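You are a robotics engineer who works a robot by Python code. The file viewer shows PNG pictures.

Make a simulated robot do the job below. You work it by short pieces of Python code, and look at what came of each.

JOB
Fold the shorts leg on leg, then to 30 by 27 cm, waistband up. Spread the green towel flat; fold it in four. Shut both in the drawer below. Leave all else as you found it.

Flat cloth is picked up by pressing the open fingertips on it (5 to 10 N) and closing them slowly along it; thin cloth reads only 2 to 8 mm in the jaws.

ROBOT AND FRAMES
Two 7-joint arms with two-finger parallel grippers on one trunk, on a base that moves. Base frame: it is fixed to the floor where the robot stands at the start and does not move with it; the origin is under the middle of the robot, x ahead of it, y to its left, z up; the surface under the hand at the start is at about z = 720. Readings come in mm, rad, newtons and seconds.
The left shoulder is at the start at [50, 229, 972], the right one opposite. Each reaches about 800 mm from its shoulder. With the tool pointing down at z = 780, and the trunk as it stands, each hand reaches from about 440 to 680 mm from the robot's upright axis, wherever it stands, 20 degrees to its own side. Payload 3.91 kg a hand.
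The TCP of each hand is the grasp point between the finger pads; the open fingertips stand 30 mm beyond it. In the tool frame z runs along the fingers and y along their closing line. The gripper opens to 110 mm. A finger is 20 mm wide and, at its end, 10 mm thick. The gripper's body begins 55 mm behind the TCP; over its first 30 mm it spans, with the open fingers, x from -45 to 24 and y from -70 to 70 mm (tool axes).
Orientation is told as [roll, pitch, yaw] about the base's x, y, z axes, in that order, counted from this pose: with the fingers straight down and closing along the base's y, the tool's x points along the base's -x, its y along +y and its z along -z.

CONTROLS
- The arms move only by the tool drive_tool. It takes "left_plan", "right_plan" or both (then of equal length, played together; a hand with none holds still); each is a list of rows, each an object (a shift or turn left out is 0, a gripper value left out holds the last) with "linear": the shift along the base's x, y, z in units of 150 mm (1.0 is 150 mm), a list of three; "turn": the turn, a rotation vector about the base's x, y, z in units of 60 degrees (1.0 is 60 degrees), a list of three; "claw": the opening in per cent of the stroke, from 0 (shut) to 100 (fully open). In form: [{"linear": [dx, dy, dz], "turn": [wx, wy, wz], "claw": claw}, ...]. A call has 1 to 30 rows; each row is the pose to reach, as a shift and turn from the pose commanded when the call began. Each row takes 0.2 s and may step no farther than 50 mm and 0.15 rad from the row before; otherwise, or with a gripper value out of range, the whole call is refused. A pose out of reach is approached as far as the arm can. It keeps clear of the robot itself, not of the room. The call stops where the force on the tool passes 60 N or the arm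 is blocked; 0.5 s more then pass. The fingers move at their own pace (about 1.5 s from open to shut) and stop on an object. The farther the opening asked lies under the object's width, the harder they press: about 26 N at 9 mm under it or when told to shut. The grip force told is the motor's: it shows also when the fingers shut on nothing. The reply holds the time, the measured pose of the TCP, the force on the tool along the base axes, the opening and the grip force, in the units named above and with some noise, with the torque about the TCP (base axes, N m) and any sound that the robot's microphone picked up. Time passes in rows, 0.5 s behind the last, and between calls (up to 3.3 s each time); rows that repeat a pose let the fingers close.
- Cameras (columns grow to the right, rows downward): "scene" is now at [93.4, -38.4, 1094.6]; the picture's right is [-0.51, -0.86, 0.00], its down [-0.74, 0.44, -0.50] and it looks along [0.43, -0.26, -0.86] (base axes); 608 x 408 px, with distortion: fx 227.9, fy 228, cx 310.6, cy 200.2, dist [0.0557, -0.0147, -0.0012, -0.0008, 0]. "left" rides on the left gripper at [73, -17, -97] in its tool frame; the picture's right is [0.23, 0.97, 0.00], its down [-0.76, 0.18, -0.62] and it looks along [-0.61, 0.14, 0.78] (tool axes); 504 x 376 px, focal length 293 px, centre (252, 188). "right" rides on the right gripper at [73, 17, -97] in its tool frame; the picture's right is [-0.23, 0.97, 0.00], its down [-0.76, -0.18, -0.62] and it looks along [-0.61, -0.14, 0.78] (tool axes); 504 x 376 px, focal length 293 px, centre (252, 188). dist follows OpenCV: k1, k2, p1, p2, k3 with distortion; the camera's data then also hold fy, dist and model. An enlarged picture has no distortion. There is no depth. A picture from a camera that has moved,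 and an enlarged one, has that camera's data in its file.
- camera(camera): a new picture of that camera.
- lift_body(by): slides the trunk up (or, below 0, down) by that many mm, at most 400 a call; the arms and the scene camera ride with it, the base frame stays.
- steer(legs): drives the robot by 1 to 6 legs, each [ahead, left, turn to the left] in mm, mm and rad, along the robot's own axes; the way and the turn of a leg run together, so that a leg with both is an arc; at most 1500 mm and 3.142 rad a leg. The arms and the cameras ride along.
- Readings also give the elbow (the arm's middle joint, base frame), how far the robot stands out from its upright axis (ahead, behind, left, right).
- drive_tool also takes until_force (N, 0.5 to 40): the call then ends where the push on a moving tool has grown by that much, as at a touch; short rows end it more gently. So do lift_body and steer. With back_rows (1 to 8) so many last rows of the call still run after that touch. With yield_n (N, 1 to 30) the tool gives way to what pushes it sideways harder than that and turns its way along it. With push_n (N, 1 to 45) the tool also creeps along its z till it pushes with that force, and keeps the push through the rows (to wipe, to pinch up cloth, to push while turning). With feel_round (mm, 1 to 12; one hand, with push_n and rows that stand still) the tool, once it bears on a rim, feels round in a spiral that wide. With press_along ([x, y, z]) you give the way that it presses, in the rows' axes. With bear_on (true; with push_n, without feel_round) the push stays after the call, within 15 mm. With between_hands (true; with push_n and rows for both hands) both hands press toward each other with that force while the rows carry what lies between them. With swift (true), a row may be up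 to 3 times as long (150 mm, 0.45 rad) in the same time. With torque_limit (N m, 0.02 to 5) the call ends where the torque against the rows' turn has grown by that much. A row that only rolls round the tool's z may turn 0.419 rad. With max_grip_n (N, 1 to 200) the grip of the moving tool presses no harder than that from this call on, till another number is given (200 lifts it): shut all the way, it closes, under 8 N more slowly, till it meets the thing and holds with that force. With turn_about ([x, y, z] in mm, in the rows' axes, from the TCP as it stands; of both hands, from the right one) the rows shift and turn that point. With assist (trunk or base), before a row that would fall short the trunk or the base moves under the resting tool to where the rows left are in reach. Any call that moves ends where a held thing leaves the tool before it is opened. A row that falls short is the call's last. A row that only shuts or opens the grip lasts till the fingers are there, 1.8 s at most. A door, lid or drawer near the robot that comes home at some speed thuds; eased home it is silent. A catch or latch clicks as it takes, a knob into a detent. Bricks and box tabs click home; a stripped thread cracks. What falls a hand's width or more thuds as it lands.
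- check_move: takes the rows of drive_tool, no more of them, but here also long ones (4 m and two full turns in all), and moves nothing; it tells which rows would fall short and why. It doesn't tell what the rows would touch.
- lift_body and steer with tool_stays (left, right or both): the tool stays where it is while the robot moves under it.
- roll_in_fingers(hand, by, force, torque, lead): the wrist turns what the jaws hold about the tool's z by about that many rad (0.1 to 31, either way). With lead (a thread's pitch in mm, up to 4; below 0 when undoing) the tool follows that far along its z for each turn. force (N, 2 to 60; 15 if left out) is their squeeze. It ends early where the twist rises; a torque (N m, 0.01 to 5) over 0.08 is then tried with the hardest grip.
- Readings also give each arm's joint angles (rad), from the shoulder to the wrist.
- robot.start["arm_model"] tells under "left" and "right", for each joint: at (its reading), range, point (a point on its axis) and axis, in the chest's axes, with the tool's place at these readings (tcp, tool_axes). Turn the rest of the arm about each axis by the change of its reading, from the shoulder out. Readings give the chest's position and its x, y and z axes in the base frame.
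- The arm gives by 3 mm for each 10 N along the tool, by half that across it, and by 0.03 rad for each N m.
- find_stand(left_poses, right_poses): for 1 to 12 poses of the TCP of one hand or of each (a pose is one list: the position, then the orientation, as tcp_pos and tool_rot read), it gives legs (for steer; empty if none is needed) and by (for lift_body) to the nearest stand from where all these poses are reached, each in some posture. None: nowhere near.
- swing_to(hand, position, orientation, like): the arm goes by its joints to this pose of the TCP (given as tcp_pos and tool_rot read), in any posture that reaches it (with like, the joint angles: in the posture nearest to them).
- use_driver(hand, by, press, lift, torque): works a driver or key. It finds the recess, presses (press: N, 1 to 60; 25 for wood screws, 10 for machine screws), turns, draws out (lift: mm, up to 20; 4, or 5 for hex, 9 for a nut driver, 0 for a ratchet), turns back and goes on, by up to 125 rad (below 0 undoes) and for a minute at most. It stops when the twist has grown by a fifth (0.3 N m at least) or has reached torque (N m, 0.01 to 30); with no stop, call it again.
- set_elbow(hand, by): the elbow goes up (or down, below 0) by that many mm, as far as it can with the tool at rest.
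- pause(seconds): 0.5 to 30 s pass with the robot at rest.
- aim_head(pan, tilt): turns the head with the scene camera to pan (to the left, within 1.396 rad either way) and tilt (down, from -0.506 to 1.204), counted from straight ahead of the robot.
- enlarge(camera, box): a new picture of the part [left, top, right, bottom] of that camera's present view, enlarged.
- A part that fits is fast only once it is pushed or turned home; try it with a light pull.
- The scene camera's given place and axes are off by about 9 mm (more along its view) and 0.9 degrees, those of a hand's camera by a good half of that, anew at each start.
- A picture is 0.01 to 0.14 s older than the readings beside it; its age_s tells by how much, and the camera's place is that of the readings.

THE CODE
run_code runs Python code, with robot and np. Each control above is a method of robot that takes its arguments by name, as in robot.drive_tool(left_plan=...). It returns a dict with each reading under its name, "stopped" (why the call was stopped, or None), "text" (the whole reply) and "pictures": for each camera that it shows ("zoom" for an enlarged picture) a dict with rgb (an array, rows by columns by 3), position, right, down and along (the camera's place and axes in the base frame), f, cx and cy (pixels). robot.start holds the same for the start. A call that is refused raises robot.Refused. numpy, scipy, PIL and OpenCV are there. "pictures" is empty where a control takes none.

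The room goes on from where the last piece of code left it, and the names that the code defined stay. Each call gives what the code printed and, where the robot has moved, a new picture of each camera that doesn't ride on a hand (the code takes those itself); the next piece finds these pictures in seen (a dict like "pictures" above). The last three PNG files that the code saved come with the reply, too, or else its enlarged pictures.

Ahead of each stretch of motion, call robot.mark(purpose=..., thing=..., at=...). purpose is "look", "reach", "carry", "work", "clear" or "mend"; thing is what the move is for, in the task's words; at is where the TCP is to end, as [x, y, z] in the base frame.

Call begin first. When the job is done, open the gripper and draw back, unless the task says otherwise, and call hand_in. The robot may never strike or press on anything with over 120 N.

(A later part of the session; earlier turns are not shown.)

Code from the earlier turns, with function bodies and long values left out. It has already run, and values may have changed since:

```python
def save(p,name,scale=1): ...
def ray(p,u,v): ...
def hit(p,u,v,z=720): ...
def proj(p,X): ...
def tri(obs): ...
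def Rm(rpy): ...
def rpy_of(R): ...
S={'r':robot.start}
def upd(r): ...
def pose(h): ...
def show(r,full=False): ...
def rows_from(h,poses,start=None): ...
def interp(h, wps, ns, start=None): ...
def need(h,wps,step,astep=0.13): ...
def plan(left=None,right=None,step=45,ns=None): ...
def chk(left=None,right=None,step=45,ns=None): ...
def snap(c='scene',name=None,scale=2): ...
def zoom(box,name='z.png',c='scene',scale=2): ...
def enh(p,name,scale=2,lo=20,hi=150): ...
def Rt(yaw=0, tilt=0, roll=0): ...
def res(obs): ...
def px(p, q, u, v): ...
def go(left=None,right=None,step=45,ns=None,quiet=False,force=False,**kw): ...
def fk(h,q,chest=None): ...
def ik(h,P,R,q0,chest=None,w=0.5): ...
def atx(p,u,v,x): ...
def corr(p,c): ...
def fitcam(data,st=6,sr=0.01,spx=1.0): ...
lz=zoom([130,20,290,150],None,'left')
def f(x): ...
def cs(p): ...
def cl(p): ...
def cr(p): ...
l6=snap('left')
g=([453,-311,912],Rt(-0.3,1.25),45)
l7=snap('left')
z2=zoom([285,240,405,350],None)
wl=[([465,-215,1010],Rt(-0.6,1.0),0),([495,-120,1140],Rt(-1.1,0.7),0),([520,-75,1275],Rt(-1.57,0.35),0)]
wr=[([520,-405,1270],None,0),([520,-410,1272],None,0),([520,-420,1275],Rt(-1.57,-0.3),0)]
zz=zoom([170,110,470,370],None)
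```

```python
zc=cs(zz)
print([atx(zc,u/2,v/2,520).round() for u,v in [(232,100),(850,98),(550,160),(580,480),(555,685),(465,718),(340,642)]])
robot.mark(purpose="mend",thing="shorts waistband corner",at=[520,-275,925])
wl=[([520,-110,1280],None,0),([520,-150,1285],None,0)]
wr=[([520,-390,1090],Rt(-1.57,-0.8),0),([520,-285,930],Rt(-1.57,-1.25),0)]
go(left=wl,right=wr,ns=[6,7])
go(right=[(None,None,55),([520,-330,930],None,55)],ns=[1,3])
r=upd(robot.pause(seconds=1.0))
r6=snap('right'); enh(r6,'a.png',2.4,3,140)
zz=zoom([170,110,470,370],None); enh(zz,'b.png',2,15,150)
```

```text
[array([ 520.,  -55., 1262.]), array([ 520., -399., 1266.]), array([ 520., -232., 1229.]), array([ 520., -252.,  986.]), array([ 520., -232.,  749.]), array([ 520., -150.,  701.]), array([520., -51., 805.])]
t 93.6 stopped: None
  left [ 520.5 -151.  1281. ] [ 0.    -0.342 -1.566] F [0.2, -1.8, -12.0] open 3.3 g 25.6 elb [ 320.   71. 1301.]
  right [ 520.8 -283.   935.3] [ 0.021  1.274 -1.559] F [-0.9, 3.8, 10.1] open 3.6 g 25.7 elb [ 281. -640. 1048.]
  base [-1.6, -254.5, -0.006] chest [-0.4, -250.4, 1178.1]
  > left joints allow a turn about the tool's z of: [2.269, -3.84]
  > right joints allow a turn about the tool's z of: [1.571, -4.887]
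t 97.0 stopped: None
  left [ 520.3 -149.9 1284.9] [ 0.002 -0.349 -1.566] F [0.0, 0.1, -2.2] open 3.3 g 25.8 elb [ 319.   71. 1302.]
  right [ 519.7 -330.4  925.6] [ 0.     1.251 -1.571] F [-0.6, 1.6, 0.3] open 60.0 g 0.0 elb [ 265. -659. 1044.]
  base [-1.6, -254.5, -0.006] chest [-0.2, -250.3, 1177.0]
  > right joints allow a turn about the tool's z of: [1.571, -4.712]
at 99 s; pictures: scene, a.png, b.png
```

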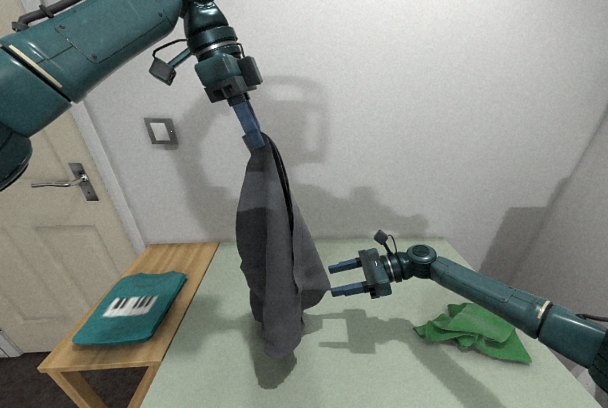

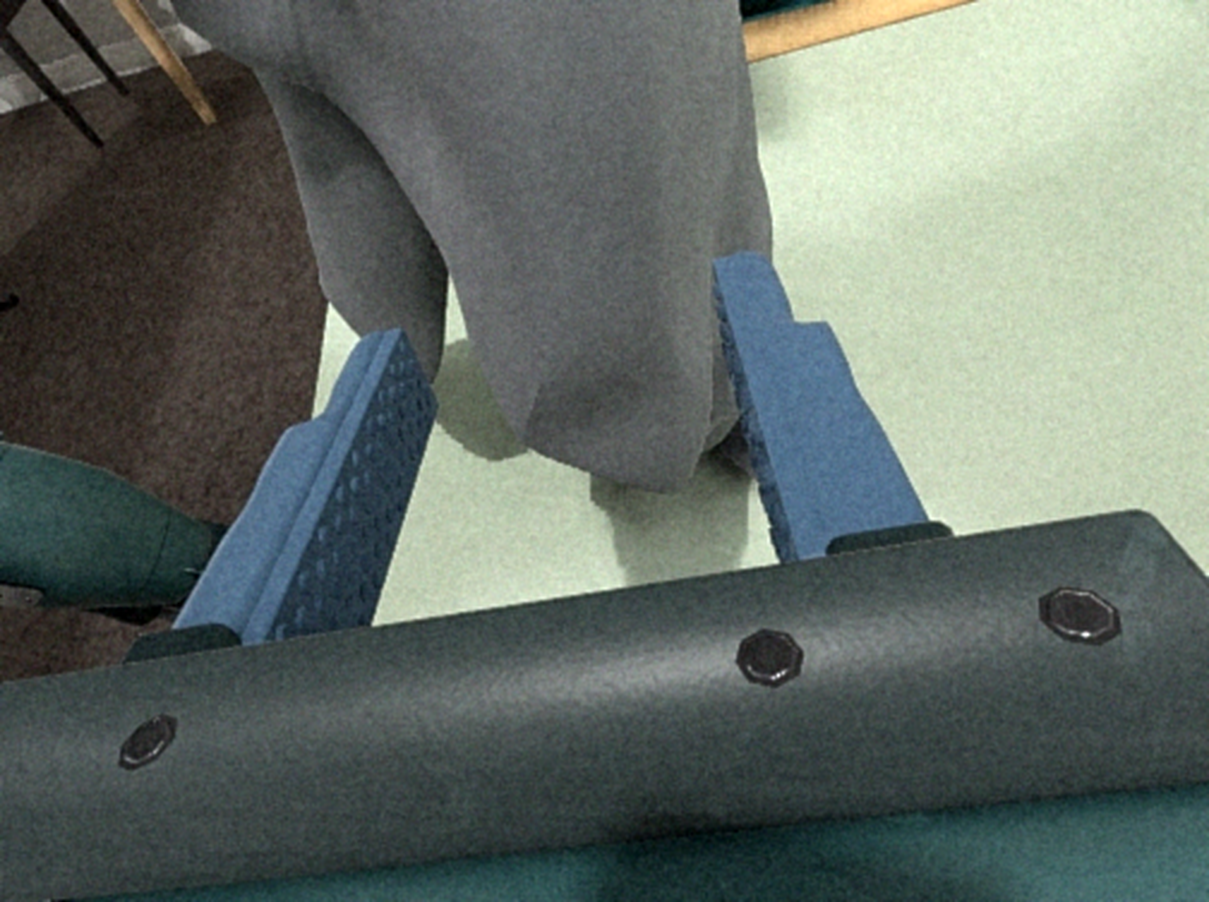

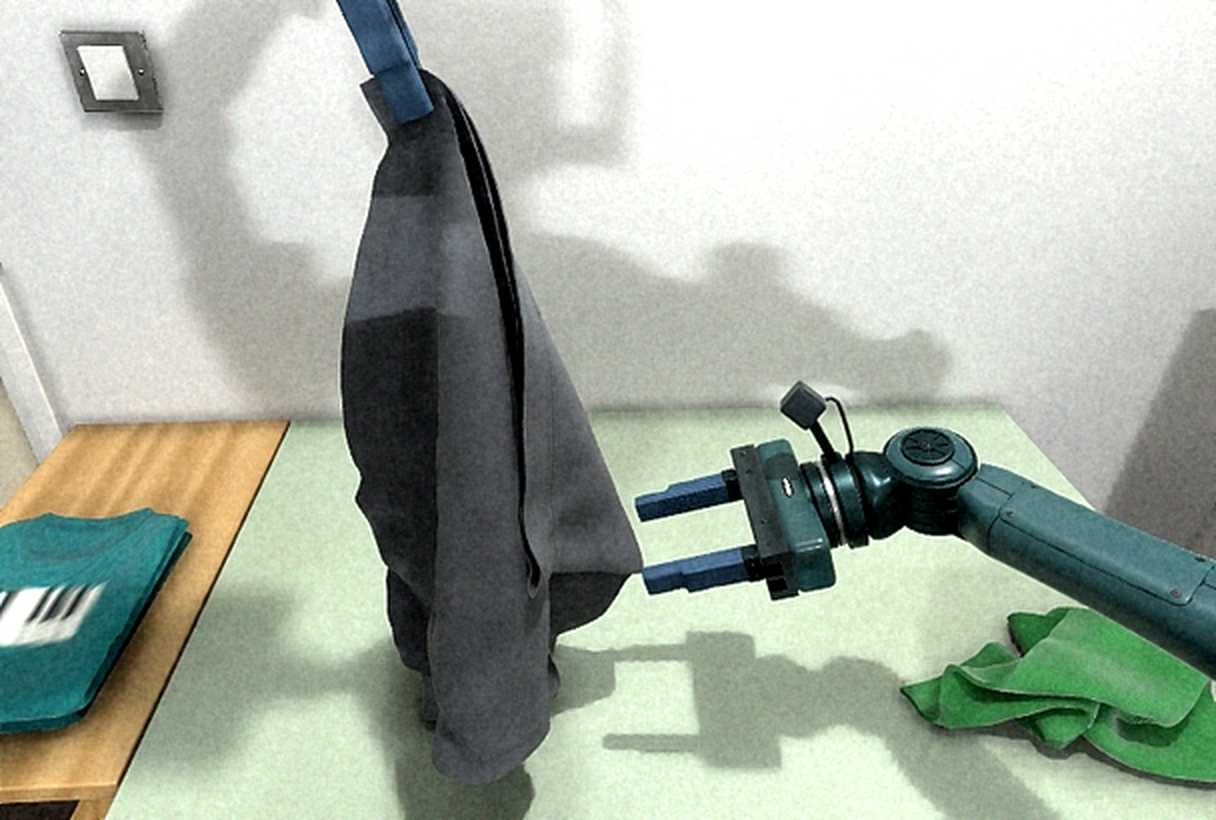

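```python
print([atx(cs(zz),535/2,595/2,x).round() for x in (430,460,490)])
robot.mark(purpose="reach",thing="shorts waistband corner",at=[520,-220,970])
wl=[([520,-130,1340],Rt(-0.1,0.55),0)]
wr=[([510,-345,975],None,55)]
go(left=wl,right=wr,ns=[13])
r=upd(robot.pause(seconds=1.5))
r6=snap('right'); enh(r6,'a.png',2.4,3,140)
zz=zoom([170,110,470,370],None); enh(zz,'b.png',2,15,150)
```

```text
[array([ 430., -223.,  972.]), array([ 460., -221.,  935.]), array([ 490., -219.,  899.])]
t 102.5 stopped: None
  left [ 519.4 -130.1 1340.8] [-0.002 -0.551 -0.101] F [0.0, 0.3, -2.2] open 3.3 g 26.1 elb [ 276.   98. 1354.]
  right [ 509.9 -344.8  975.4] [-0.003  1.252 -1.574] F [-0.5, 2.0, -0.3] open 60.0 g 0.0 elb [ 256. -683. 1066.]
  base [-1.6, -254.5, -0.006] chest [-0.1, -250.2, 1177.3]
  > left joints allow a turn about the tool's z of: [3.665, -2.094]
  > right joints allow a turn about the tool's z of: [1.571, -4.887]
at 105 s; pictures: scene, a.png, b.png
```

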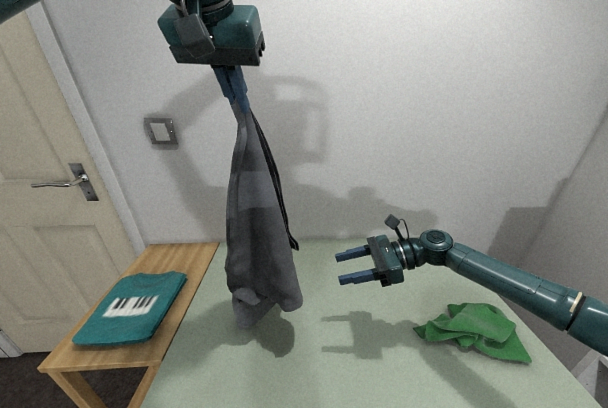

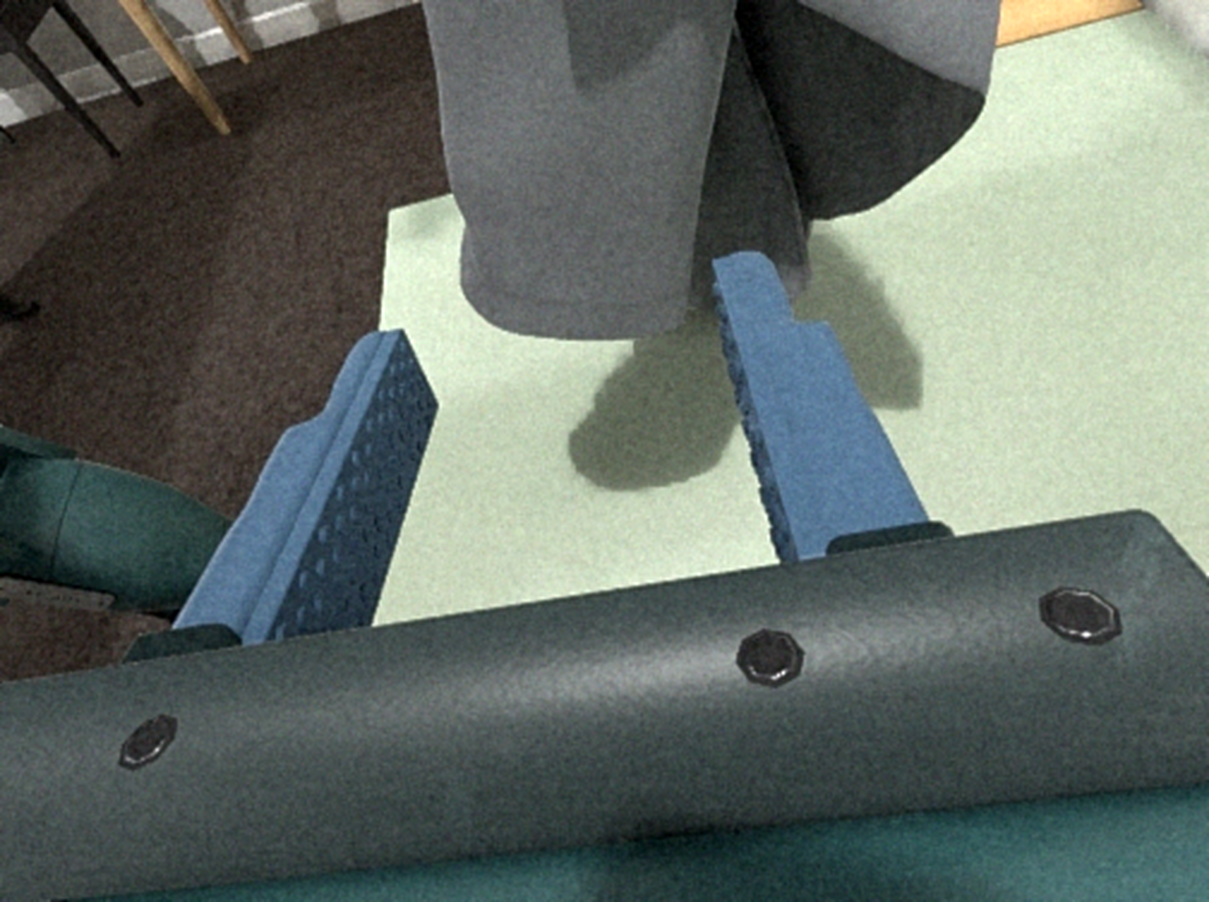

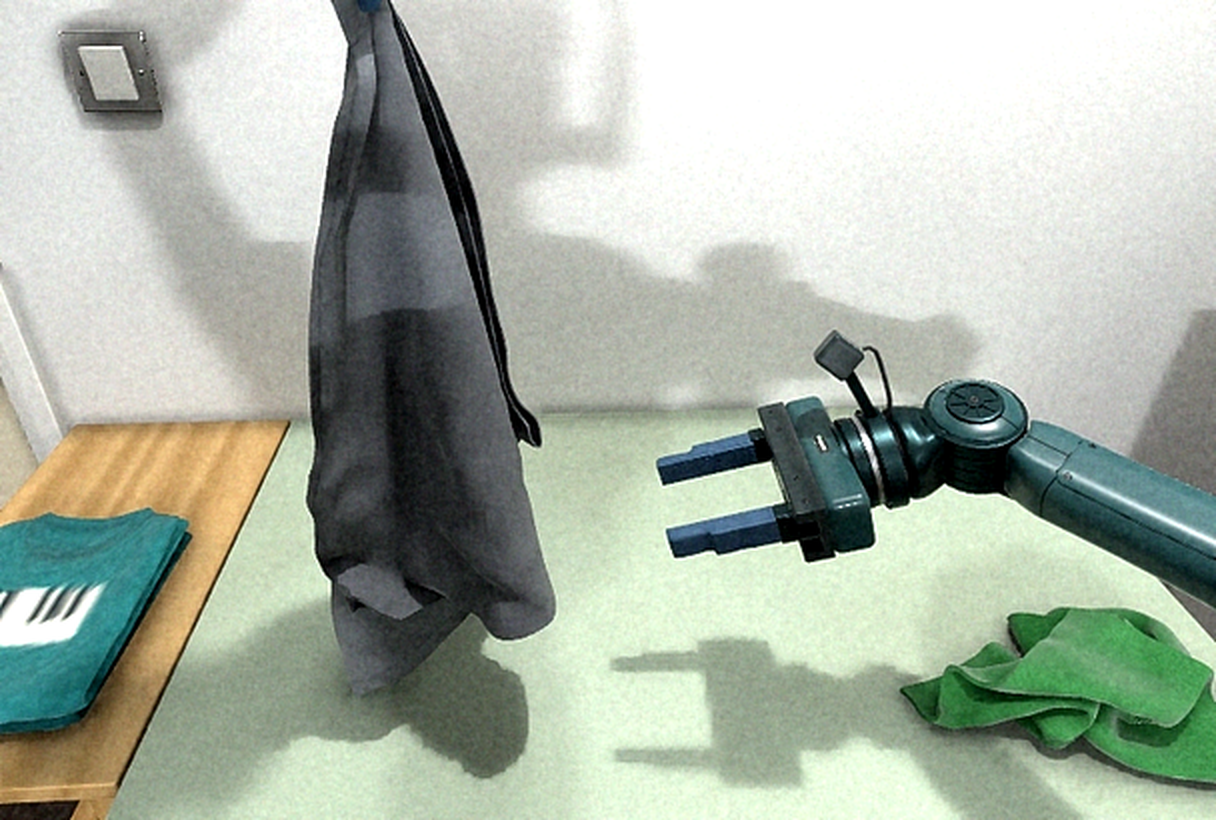

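```python
zW=zoom([255,180,355,280],None); enh(zW,'c.png',2,10,110)
print([atx(cs(zz),535/2,443/2,x).round() for x in (520,550,580,610)])
PL,RL=pose('left'); print(PL+RL@[0,0,20])
wr=[([475,-285,1020],Rt(-2.45,-1.25),50)]
go(right=wr)
r7=snap('right'); enh(r7,'a.png',2.4,3,140)
zW2=zoom([255,180,355,280],None); enh(zW2,'b.png',2,10,110)
```

```text
[array([ 520., -220., 1019.]), array([ 550., -218.,  994.]), array([ 580., -216.,  969.]), array([ 610., -214.,  944.])]
[ 529.91116307 -131.11637124 1323.66000591]
t 108.3 stopped: None
  left [ 520.  -129.4 1340.5] [-0.002 -0.551 -0.103] F [0.0, 0.1, -2.4] open 3.3 g 26.3 elb [ 276.   99. 1354.]
  right [ 474.8 -285.8 1020.2] [ 0.007  1.248 -2.449] F [-0.4, 1.7, -0.2] open 55.2 g 0.1 elb [ 305. -619. 1284.]
  base [-1.6, -254.5, -0.006] chest [-0.1, -250.4, 1177.0]
  > right joints allow a turn about the tool's z of: [0.698, -5.411]
at 109 s; pictures: scene, c.png, a.png, b.png
```

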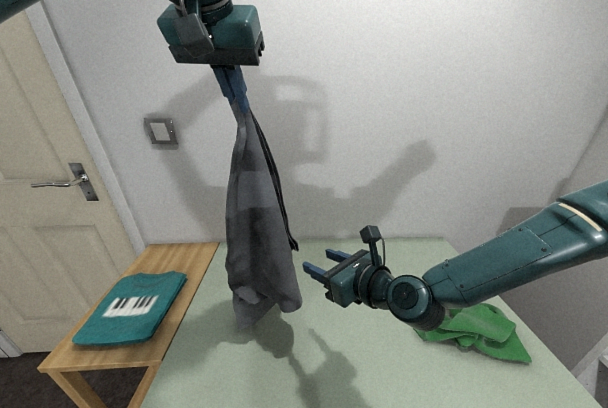

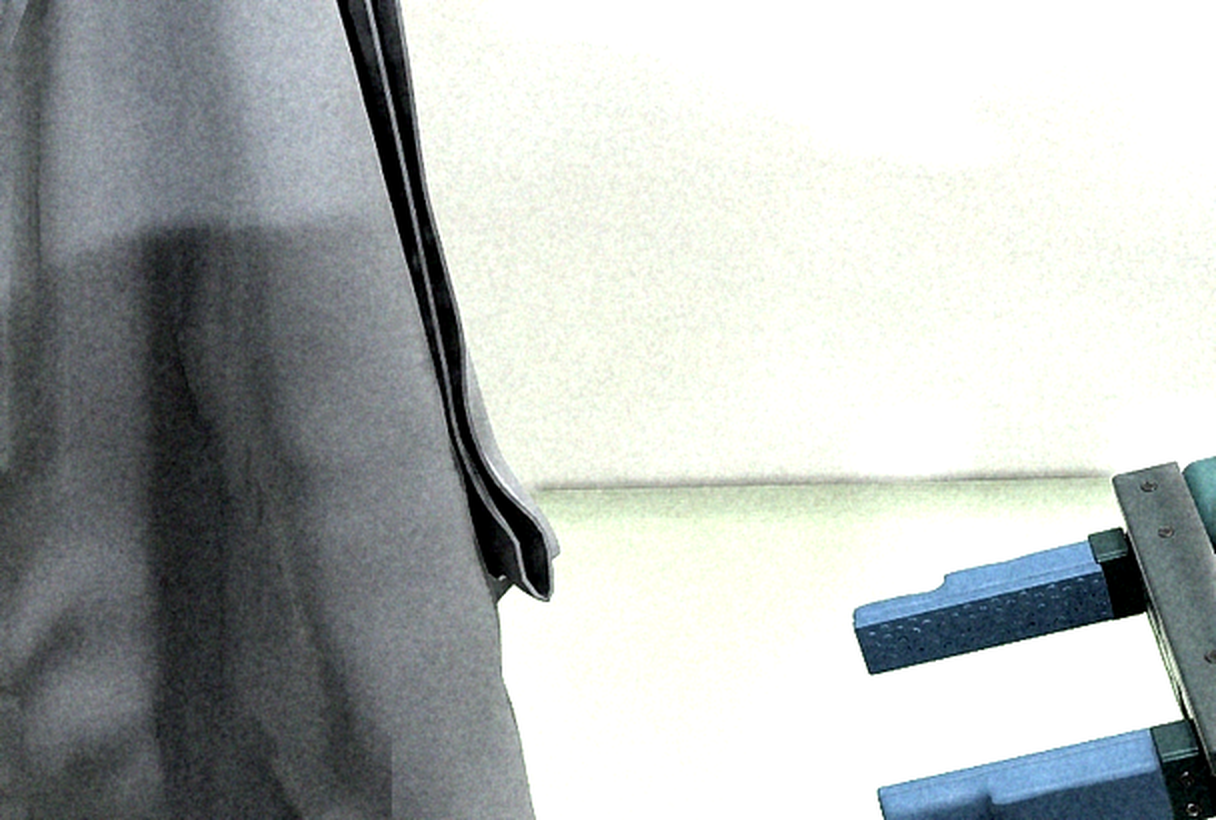

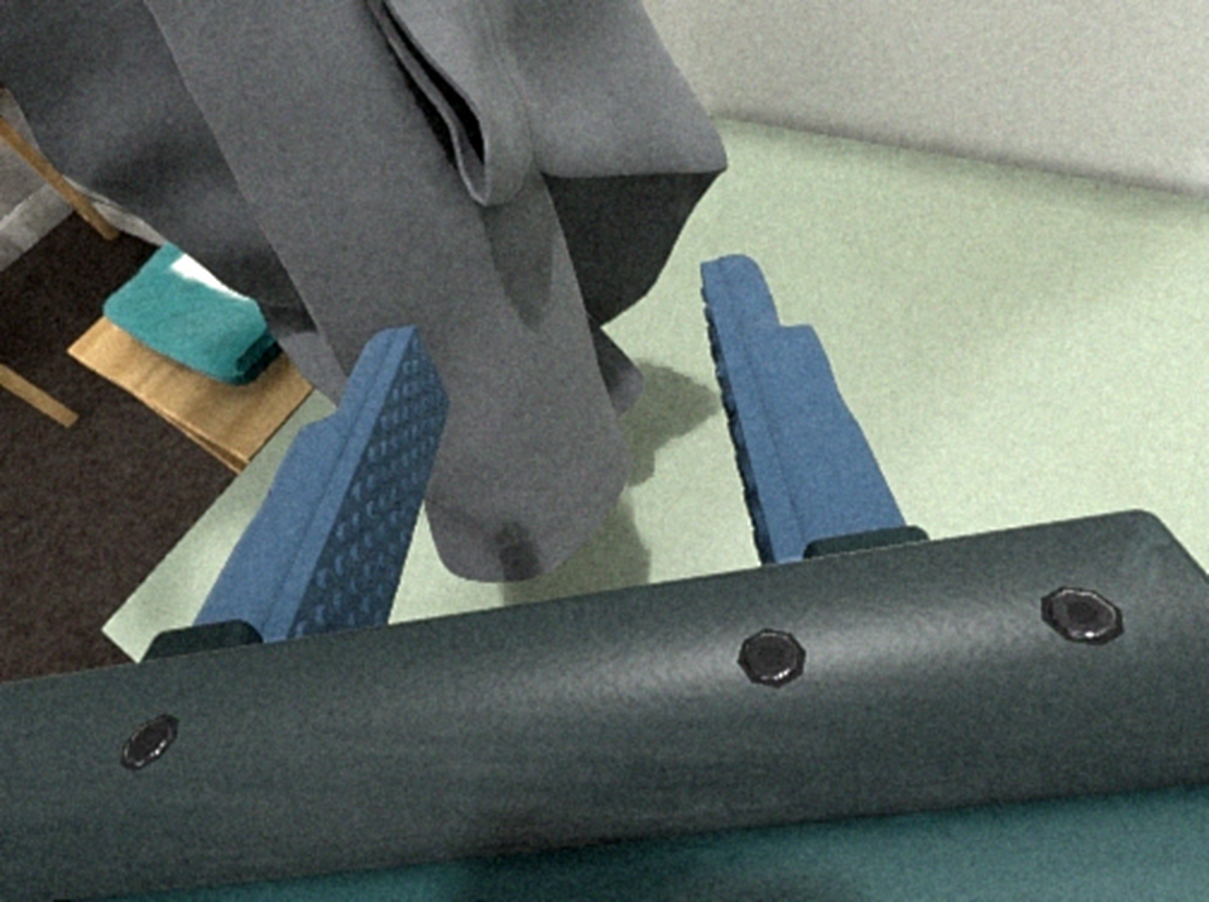

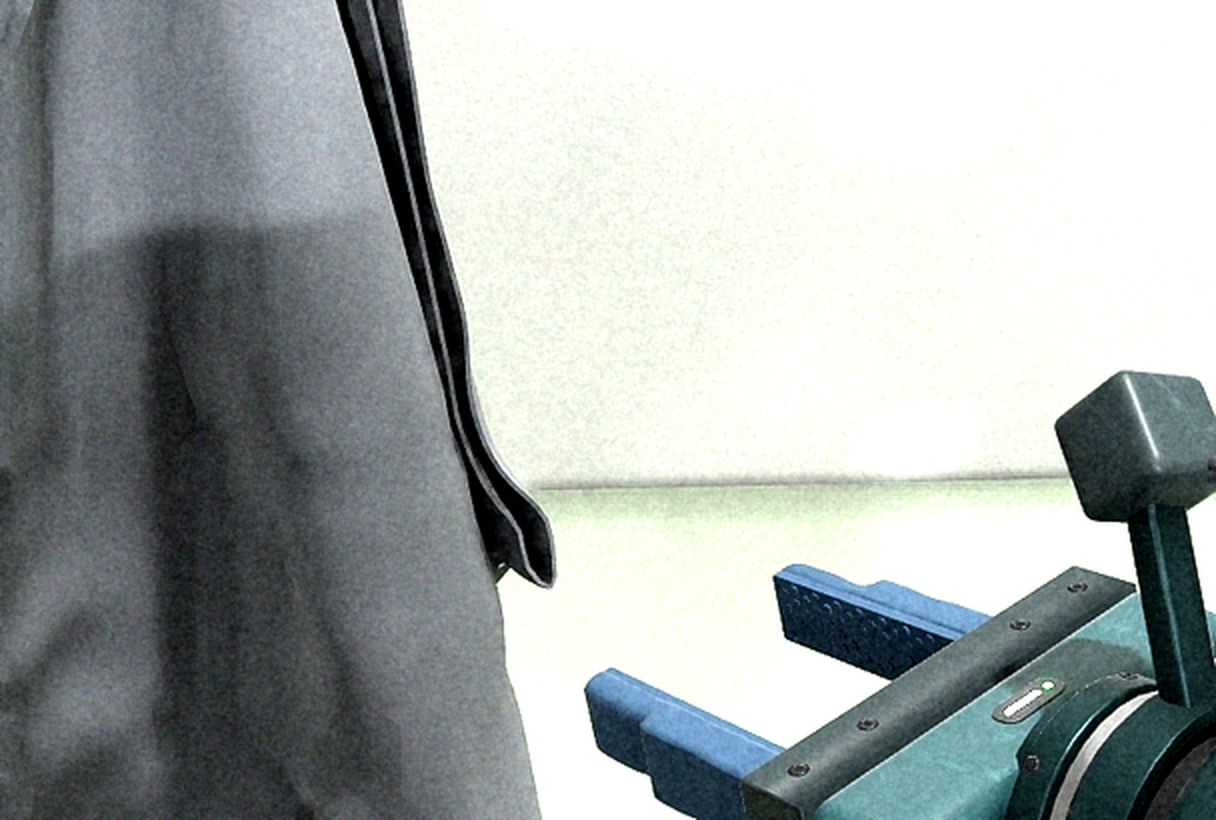

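```python
X,e=res([(cr(r7),486/2.4,205/2.4),(cs(zW2),548/2,587/2)]); print(X,e)
Rg=Rt(-2.65,-1.25); ap=Rg[:,2]
G=X+[0,0,20]-ap*6
print(G)
go(right=[(G-ap*45+[0,-4,0],Rg,36),(G,Rg,36)],ns=[3,3])
r8=snap('right'); enh(r8,'a.png',2.4,3,140)
zW2=zoom([255,180,355,280],None); enh(zW2,'b.png',2,10,110)
```

```text
[ 524.  -221.  1008.3] [array([-0. , -0.2]), array([0. , 0.2])]
[ 518.98035233 -223.68769834 1030.19193417]
Traceback (most recent call last):
  File "code50", line 6, in <module>
    go(right=[(G-ap*45+[0,-4,0],Rg,36),(G,Rg,36)],ns=[3,3])
    ~~^^^^^^^^^^^^^^^^^^^^^^^^^^^^^^^^^^^^^^^^^^^^^^^^^^^^^
  File "code25", line 7, in go
    if 'every row is in reach' not in t: raise RuntimeError(t)
                                         ^^^^^^^^^^^^^^^^^^^^^
RuntimeError: right hand would fall short: row 1, 2, 3, 4, 5, 6 (row 1: joint 3, 5 at its end (1 is at the shoulder); short by 6.0 mm and 0.017 rad; another posture of the arm reaches the last pose; with assist the robot looks for a place from which the rows are in reach)
at 109 s; pictures: scene
```

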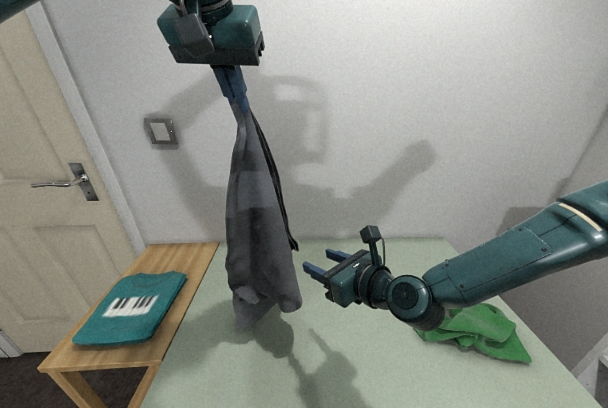

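```python
print(S['r']['right_joint angles'])
for yw,tl in [(-2.45,-1.25),(-2.45,-1.1),(-2.55,-1.0),(-2.3,-1.2),(-2.6,-0.9)]:
    Rg=Rt(yw,tl); ap=Rg[:,2]; G=X+[0,0,20]-ap*6
    print(yw,tl,robot.check_move(**plan(right=[(G-ap*45+[0,-4,0],Rg,36),(G,Rg,36)],ns=[3,3]))['text'][:150])
```

```text
[2.021, 0.504, -2.45, 2.201, 2.845, 0.822, 2.292]
-2.45 -1.25 every row is in reach
-2.45 -1.1 right hand would fall short: row 2, 3, 4, 5, 6 (row 2: joint 3, 5 at its end (1 is at the shoulder); short by 15.0 mm and 0.052 rad; another posture o
-2.55 -1.0 right hand would fall short: row 1, 2, 3, 4, 5, 6 (row 1: joint 3, 5 at its end (1 is at the shoulder); short by 10.0 mm and 0.052 rad; another postur
-2.3 -1.2 every row is in reach
-2.6 -0.9 right hand would fall short: row 1, 2, 3, 4, 5, 6 (row 1: joint 3, 5 at its end (1 is at the shoulder); short by 13.0 mm and 0.087 rad; another postur
at 109 s; pictures: scene
```

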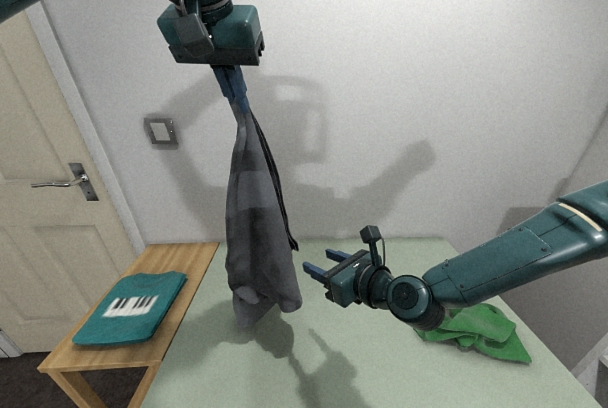

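```python
Rg=Rt(-2.45,-1.25); ap=Rg[:,2]; G=X+[0,0,20]-ap*6
print(robot.check_move(**plan(right=[(G,Rg,36),([560,-260,1060],Rt(-1.8,-1.1),0),([650,-280,1180],Rt(-0.9,-0.2),0),([750,-230,1275],Rt(0,0.6),0)],ns=[2,6,10,10]))['text'])
go(right=[(G-ap*45+[0,-4,0],Rg,38),(G,Rg,38)],ns=[3,3])
r8=snap('right'); enh(r8,'a.png',2.4,3,140)
zW2=zoom([255,180,355,280],None); enh(zW2,'b.png',2,10,110)
```

```text
right hand would fall short: row 15, 16, 17, 18, 19, 20, 21, 22, 23, 24, 25, 26, 27, 28 (row 15: the arm is stretched; short by 9.0 mm and 0.07 rad; no clear posture reaches the last pose from here; it does with the base 200.0 mm ahead and 0.0 to the left; with assist the robot looks for a place from which the rows are in reach)
t 110.5 stopped: None
  left [ 519.7 -129.5 1340.7] [-0.002 -0.551 -0.103] F [0.0, 0.3, -2.1] open 3.3 g 25.9 elb [ 276.   99. 1354.]
  right [ 520.4 -224.4 1029.4] [ 2.000e-03  1.248e+00 -2.442e+00] F [-0.3, 1.8, 0.1] open 42.0 g 0.0 elb [ 318. -508. 1331.]
  base [-1.6, -254.5, -0.006] chest [-0.2, -250.5, 1178.0]
  > right joints allow a turn about the tool's z of: [0.175, -5.585]
at 111 s; pictures: scene, a.png, b.png
```

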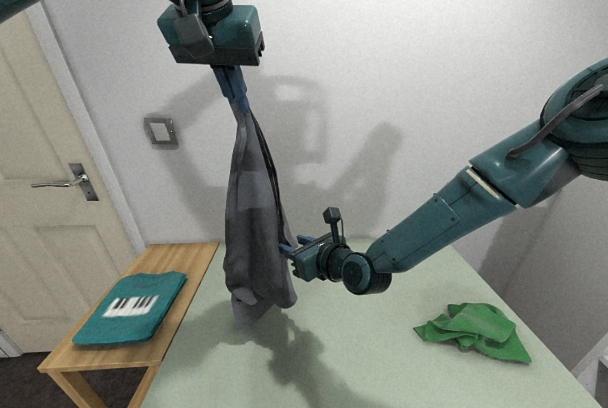

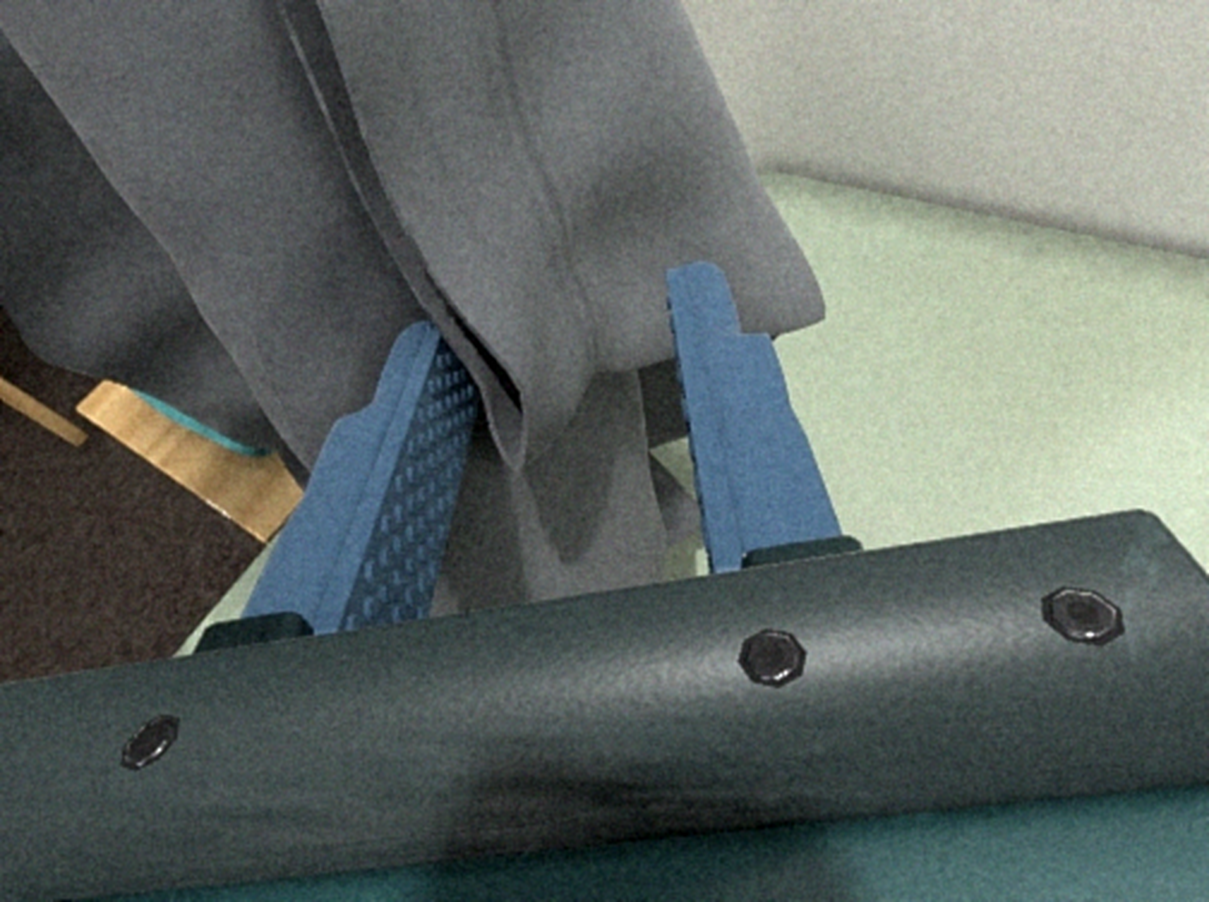

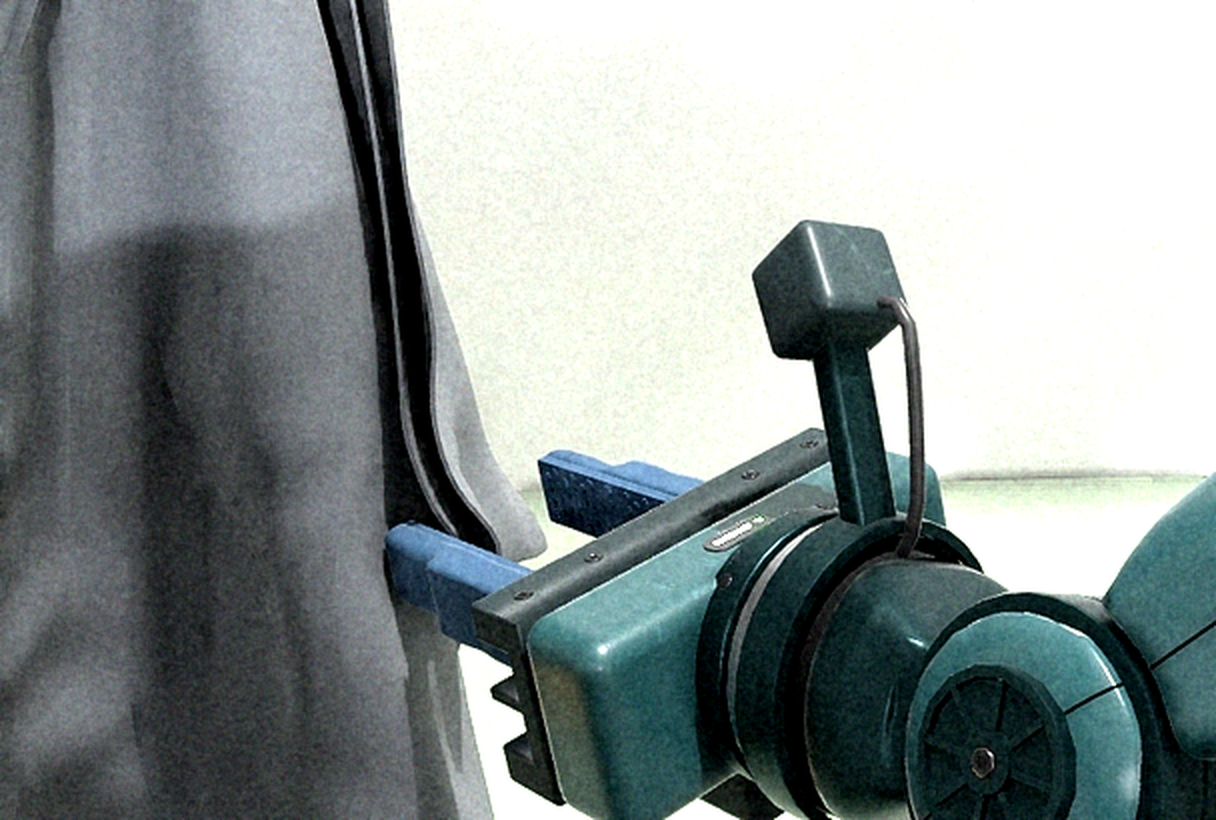

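```python
go(right=[(None,None,0)],ns=[1])
robot.mark(purpose="work",thing="shorts",at=[545,-330,1120])
print(robot.check_move(**plan(right=[([520,-270,1050],Rt(-1.9,-1.15),0),([545,-330,1120],Rt(-1.4,-0.6),0),([600,-350,1200],Rt(-0.7,0.2),0)],ns=[5,6,9]))['text'])
go(right=[([520,-270,1050],Rt(-1.9,-1.15),0),([545,-330,1120],Rt(-1.4,-0.6),0)],ns=[5,6])
print(S['r']['right_joint angles'])
r8=snap('right'); enh(r8,'a.png',2.4,3,140)
zz=zoom([170,90,470,350],None); enh(zz,'b.png',2,15,150)
```

```text
t 113.6 stopped: None
  left [ 520.  -129.3 1340.4] [-0.002 -0.551 -0.103] F [0.0, 0.2, -2.3] open 3.3 g 26.2 elb [ 276.   99. 1354.]
  right [ 520.2 -224.5 1029. ] [ 0.     1.248 -2.442] F [-0.4, 1.8, 0.0] open 3.0 g 26.5 elb [ 318. -509. 1330.]
  base [-1.6, -254.5, -0.006] chest [0.0, -250.4, 1177.0]
  > right joints allow a turn about the tool's z of: [0.175, -5.585]
every row is in reach
t 116.5 stopped: None
  left [ 519.9 -129.1 1340.5] [-0.002 -0.553 -0.103] F [-0.1, 0.3, -2.0] open 3.3 g 26.2 elb [ 276.   99. 1354.]
  right [ 544.9 -329.9 1121.7] [ 0.003  0.602 -1.402] F [0.1, 0.8, -0.7] open 3.0 g 25.9 elb [ 321. -613. 1245.]
  base [-1.6, -254.5, -0.006] chest [-0.2, -250.1, 1177.7]
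  > right joints allow a turn about the tool's z of: [1.222, -5.236]
[1.82, 0.506, -1.67, 1.208, 2.288, -1.361, 2.07]
at 117 s; pictures: scene, a.png, b.png
```

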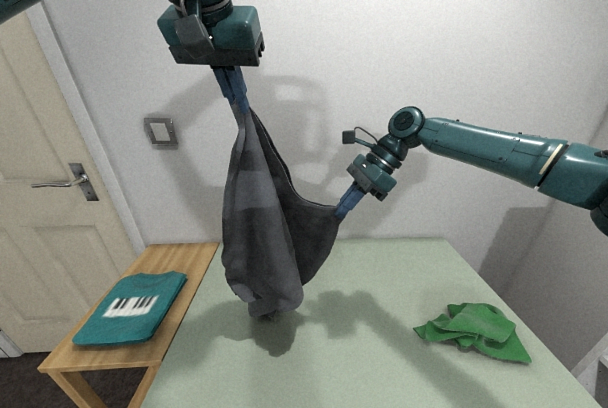

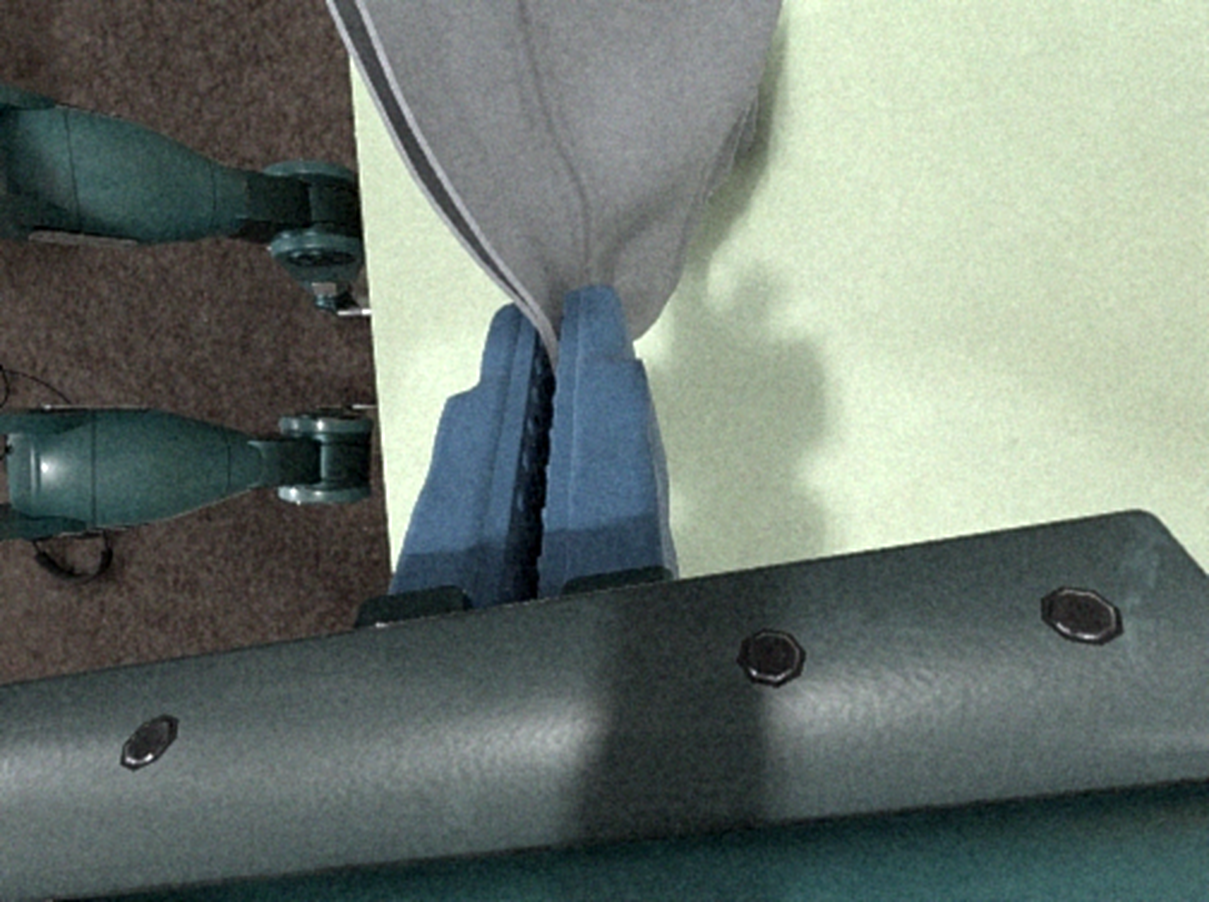

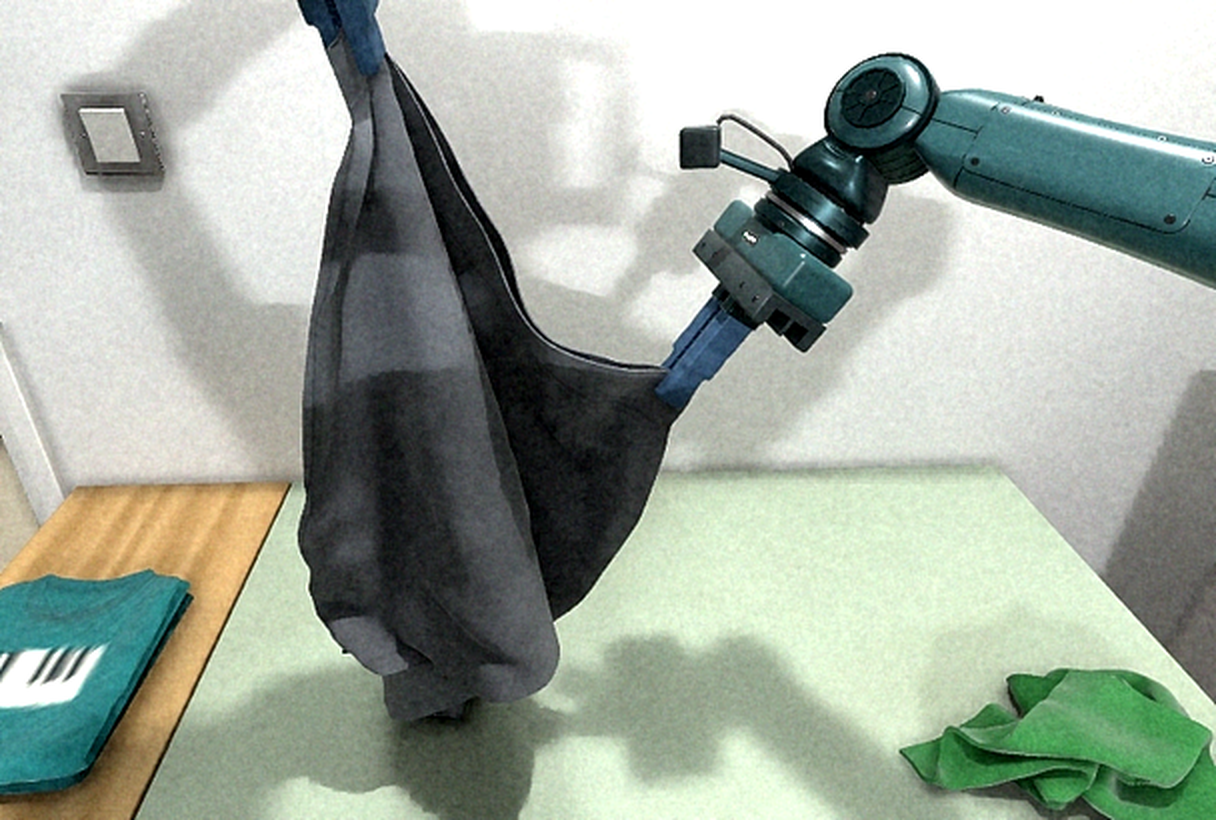

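```python
def pad(Pp,R,c=None,d=18): 
    return (np.array(Pp,float)-R[:,2]*d,R,c)
def padpos(h,d=18):
    P,R=pose(h); return P+R[:,2]*d
robot.mark(purpose="work",thing="shorts",at=[630,-420,1280])
c=np.array([525,-275,1265.]); a=-0.95; u=np.array([np.cos(a),np.sin(a),0]); half=174
wl=[pad([490,-130,1300],Rt(-0.5,0.4),0),pad(c-u*half,Rt(a,0.2),0)]
wr=[pad([590,-385,1190],Rt(-1.15,-0.2),0),pad(c+u*half,Rt(a,0.15),0)]
go(left=wl,right=wr,ns=[5,5])
r=upd(robot.pause(seconds=1.0))
zz=zoom([150,110,450,400],None); enh(zz,'b.png',2,15,150)
```

```text
Traceback (most recent call last):
  File "code54", line 10, in <module>
    go(left=wl,right=wr,ns=[5,5])
    ~~^^^^^^^^^^^^^^^^^^^^^^^^^^^
  File "code25", line 7, in go
    if 'every row is in reach' not in t: raise RuntimeError(t)
                                         ^^^^^^^^^^^^^^^^^^^^^
RuntimeError: right hand would fall short: row 7, 8, 9, 10 (row 7: joint 4, 6 at its end (1 is at the shoulder); short by 10.0 mm and 0.035 rad; the last pose is in reach with the trunk moved by 100.0 mm; with assist the robot looks for a place from which the rows are in reach)
at 118 s; pictures: scene
```

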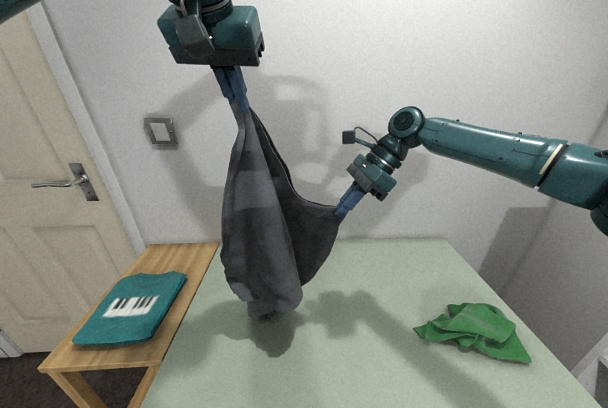

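```python
c=np.array([475,-275,1262.]); a=-0.9; u=np.array([np.cos(a),np.sin(a),0]); half=174
wl=[pad([450,-135,1300],Rt(-0.5,0.35),0),pad(c-u*half,Rt(a,0.15),0)]
wr=[pad([565,-380,1190],Rt(-1.1,-0.15),0),pad(c+u*half,Rt(a,0.3,0.2),0)]
print(Rt(a,0.3,0.2)[:,2])
go(left=wl,right=wr,ns=[5,5])
r=upd(robot.pause(seconds=1.0))
zz=zoom([120,110,460,408],None); enh(zz,'b.png',2,15,150)
```

```text
[ 0.3356596  -0.10337973 -0.93629336]
t 121.7 stopped: None
  left [ 365.6 -137.5 1279.8] [ 0.    -0.15  -0.897] F [1.3, -1.1, -1.1] open 3.3 g 26.2 elb [ 264.  141. 1335.]
  right [ 576.6 -408.5 1277.9] [ 0.201 -0.302 -0.899] F [-1.2, 1.5, -1.7] open 3.0 g 26.2 elb [ 287. -563. 1359.]
  base [-1.6, -254.5, -0.006] chest [-0.0, -250.4, 1178.0]
  > left joints allow a turn about the tool's z of: [3.491, -3.142]
  > right joints allow a turn about the tool's z of: [1.571, -4.538]
at 123 s; pictures: scene, b.png
```

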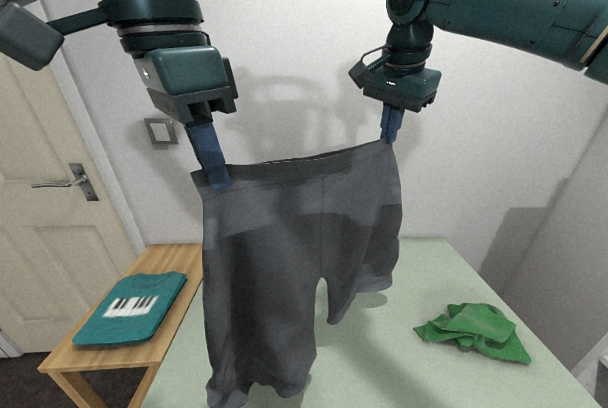

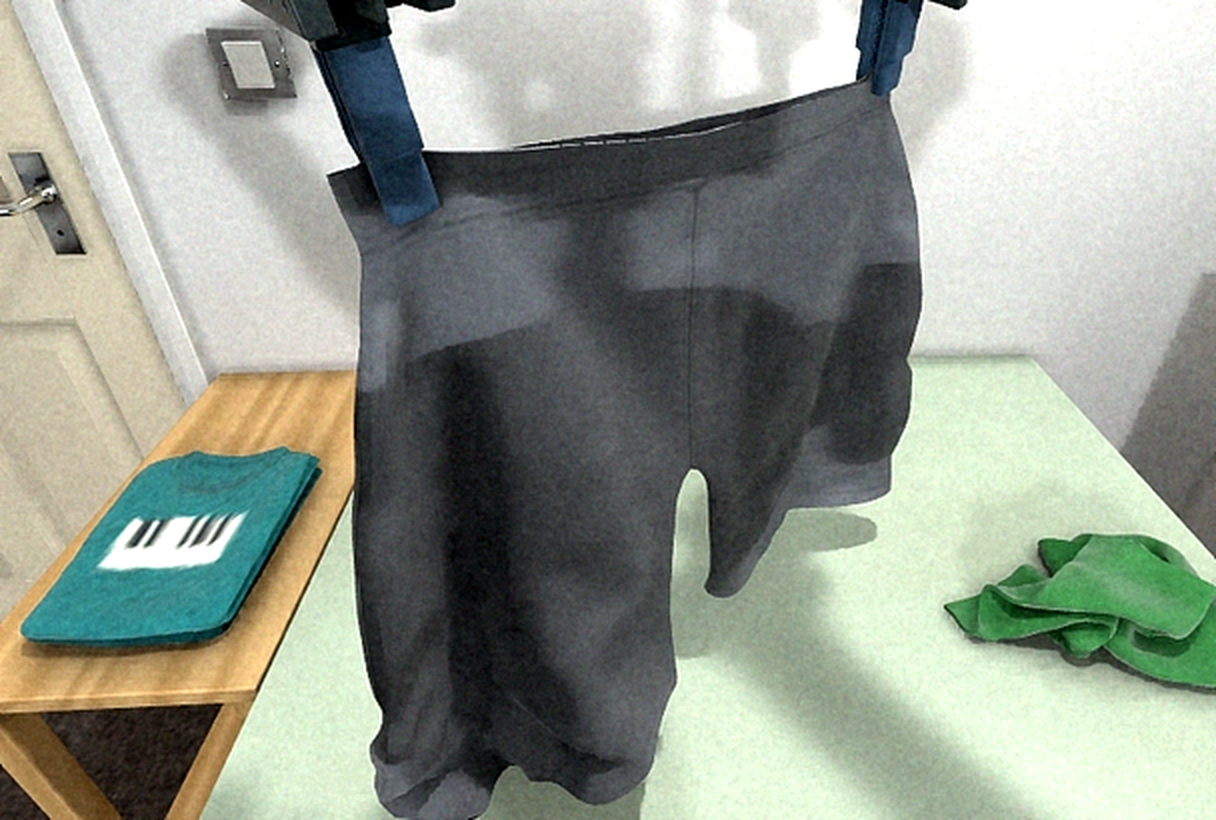

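```python
r=upd(robot.aim_head(pan=0.0,tilt=0.85))
pF=snap('scene')
zz=zoom([170,210,350,350],None); enh(zz,'a.png',2,15,130)
z3=zoom([300,150,440,260],None); enh(z3,'b.png',2,15,130)
```

```text
at 128 s; pictures: scene, a.png, b.png
```

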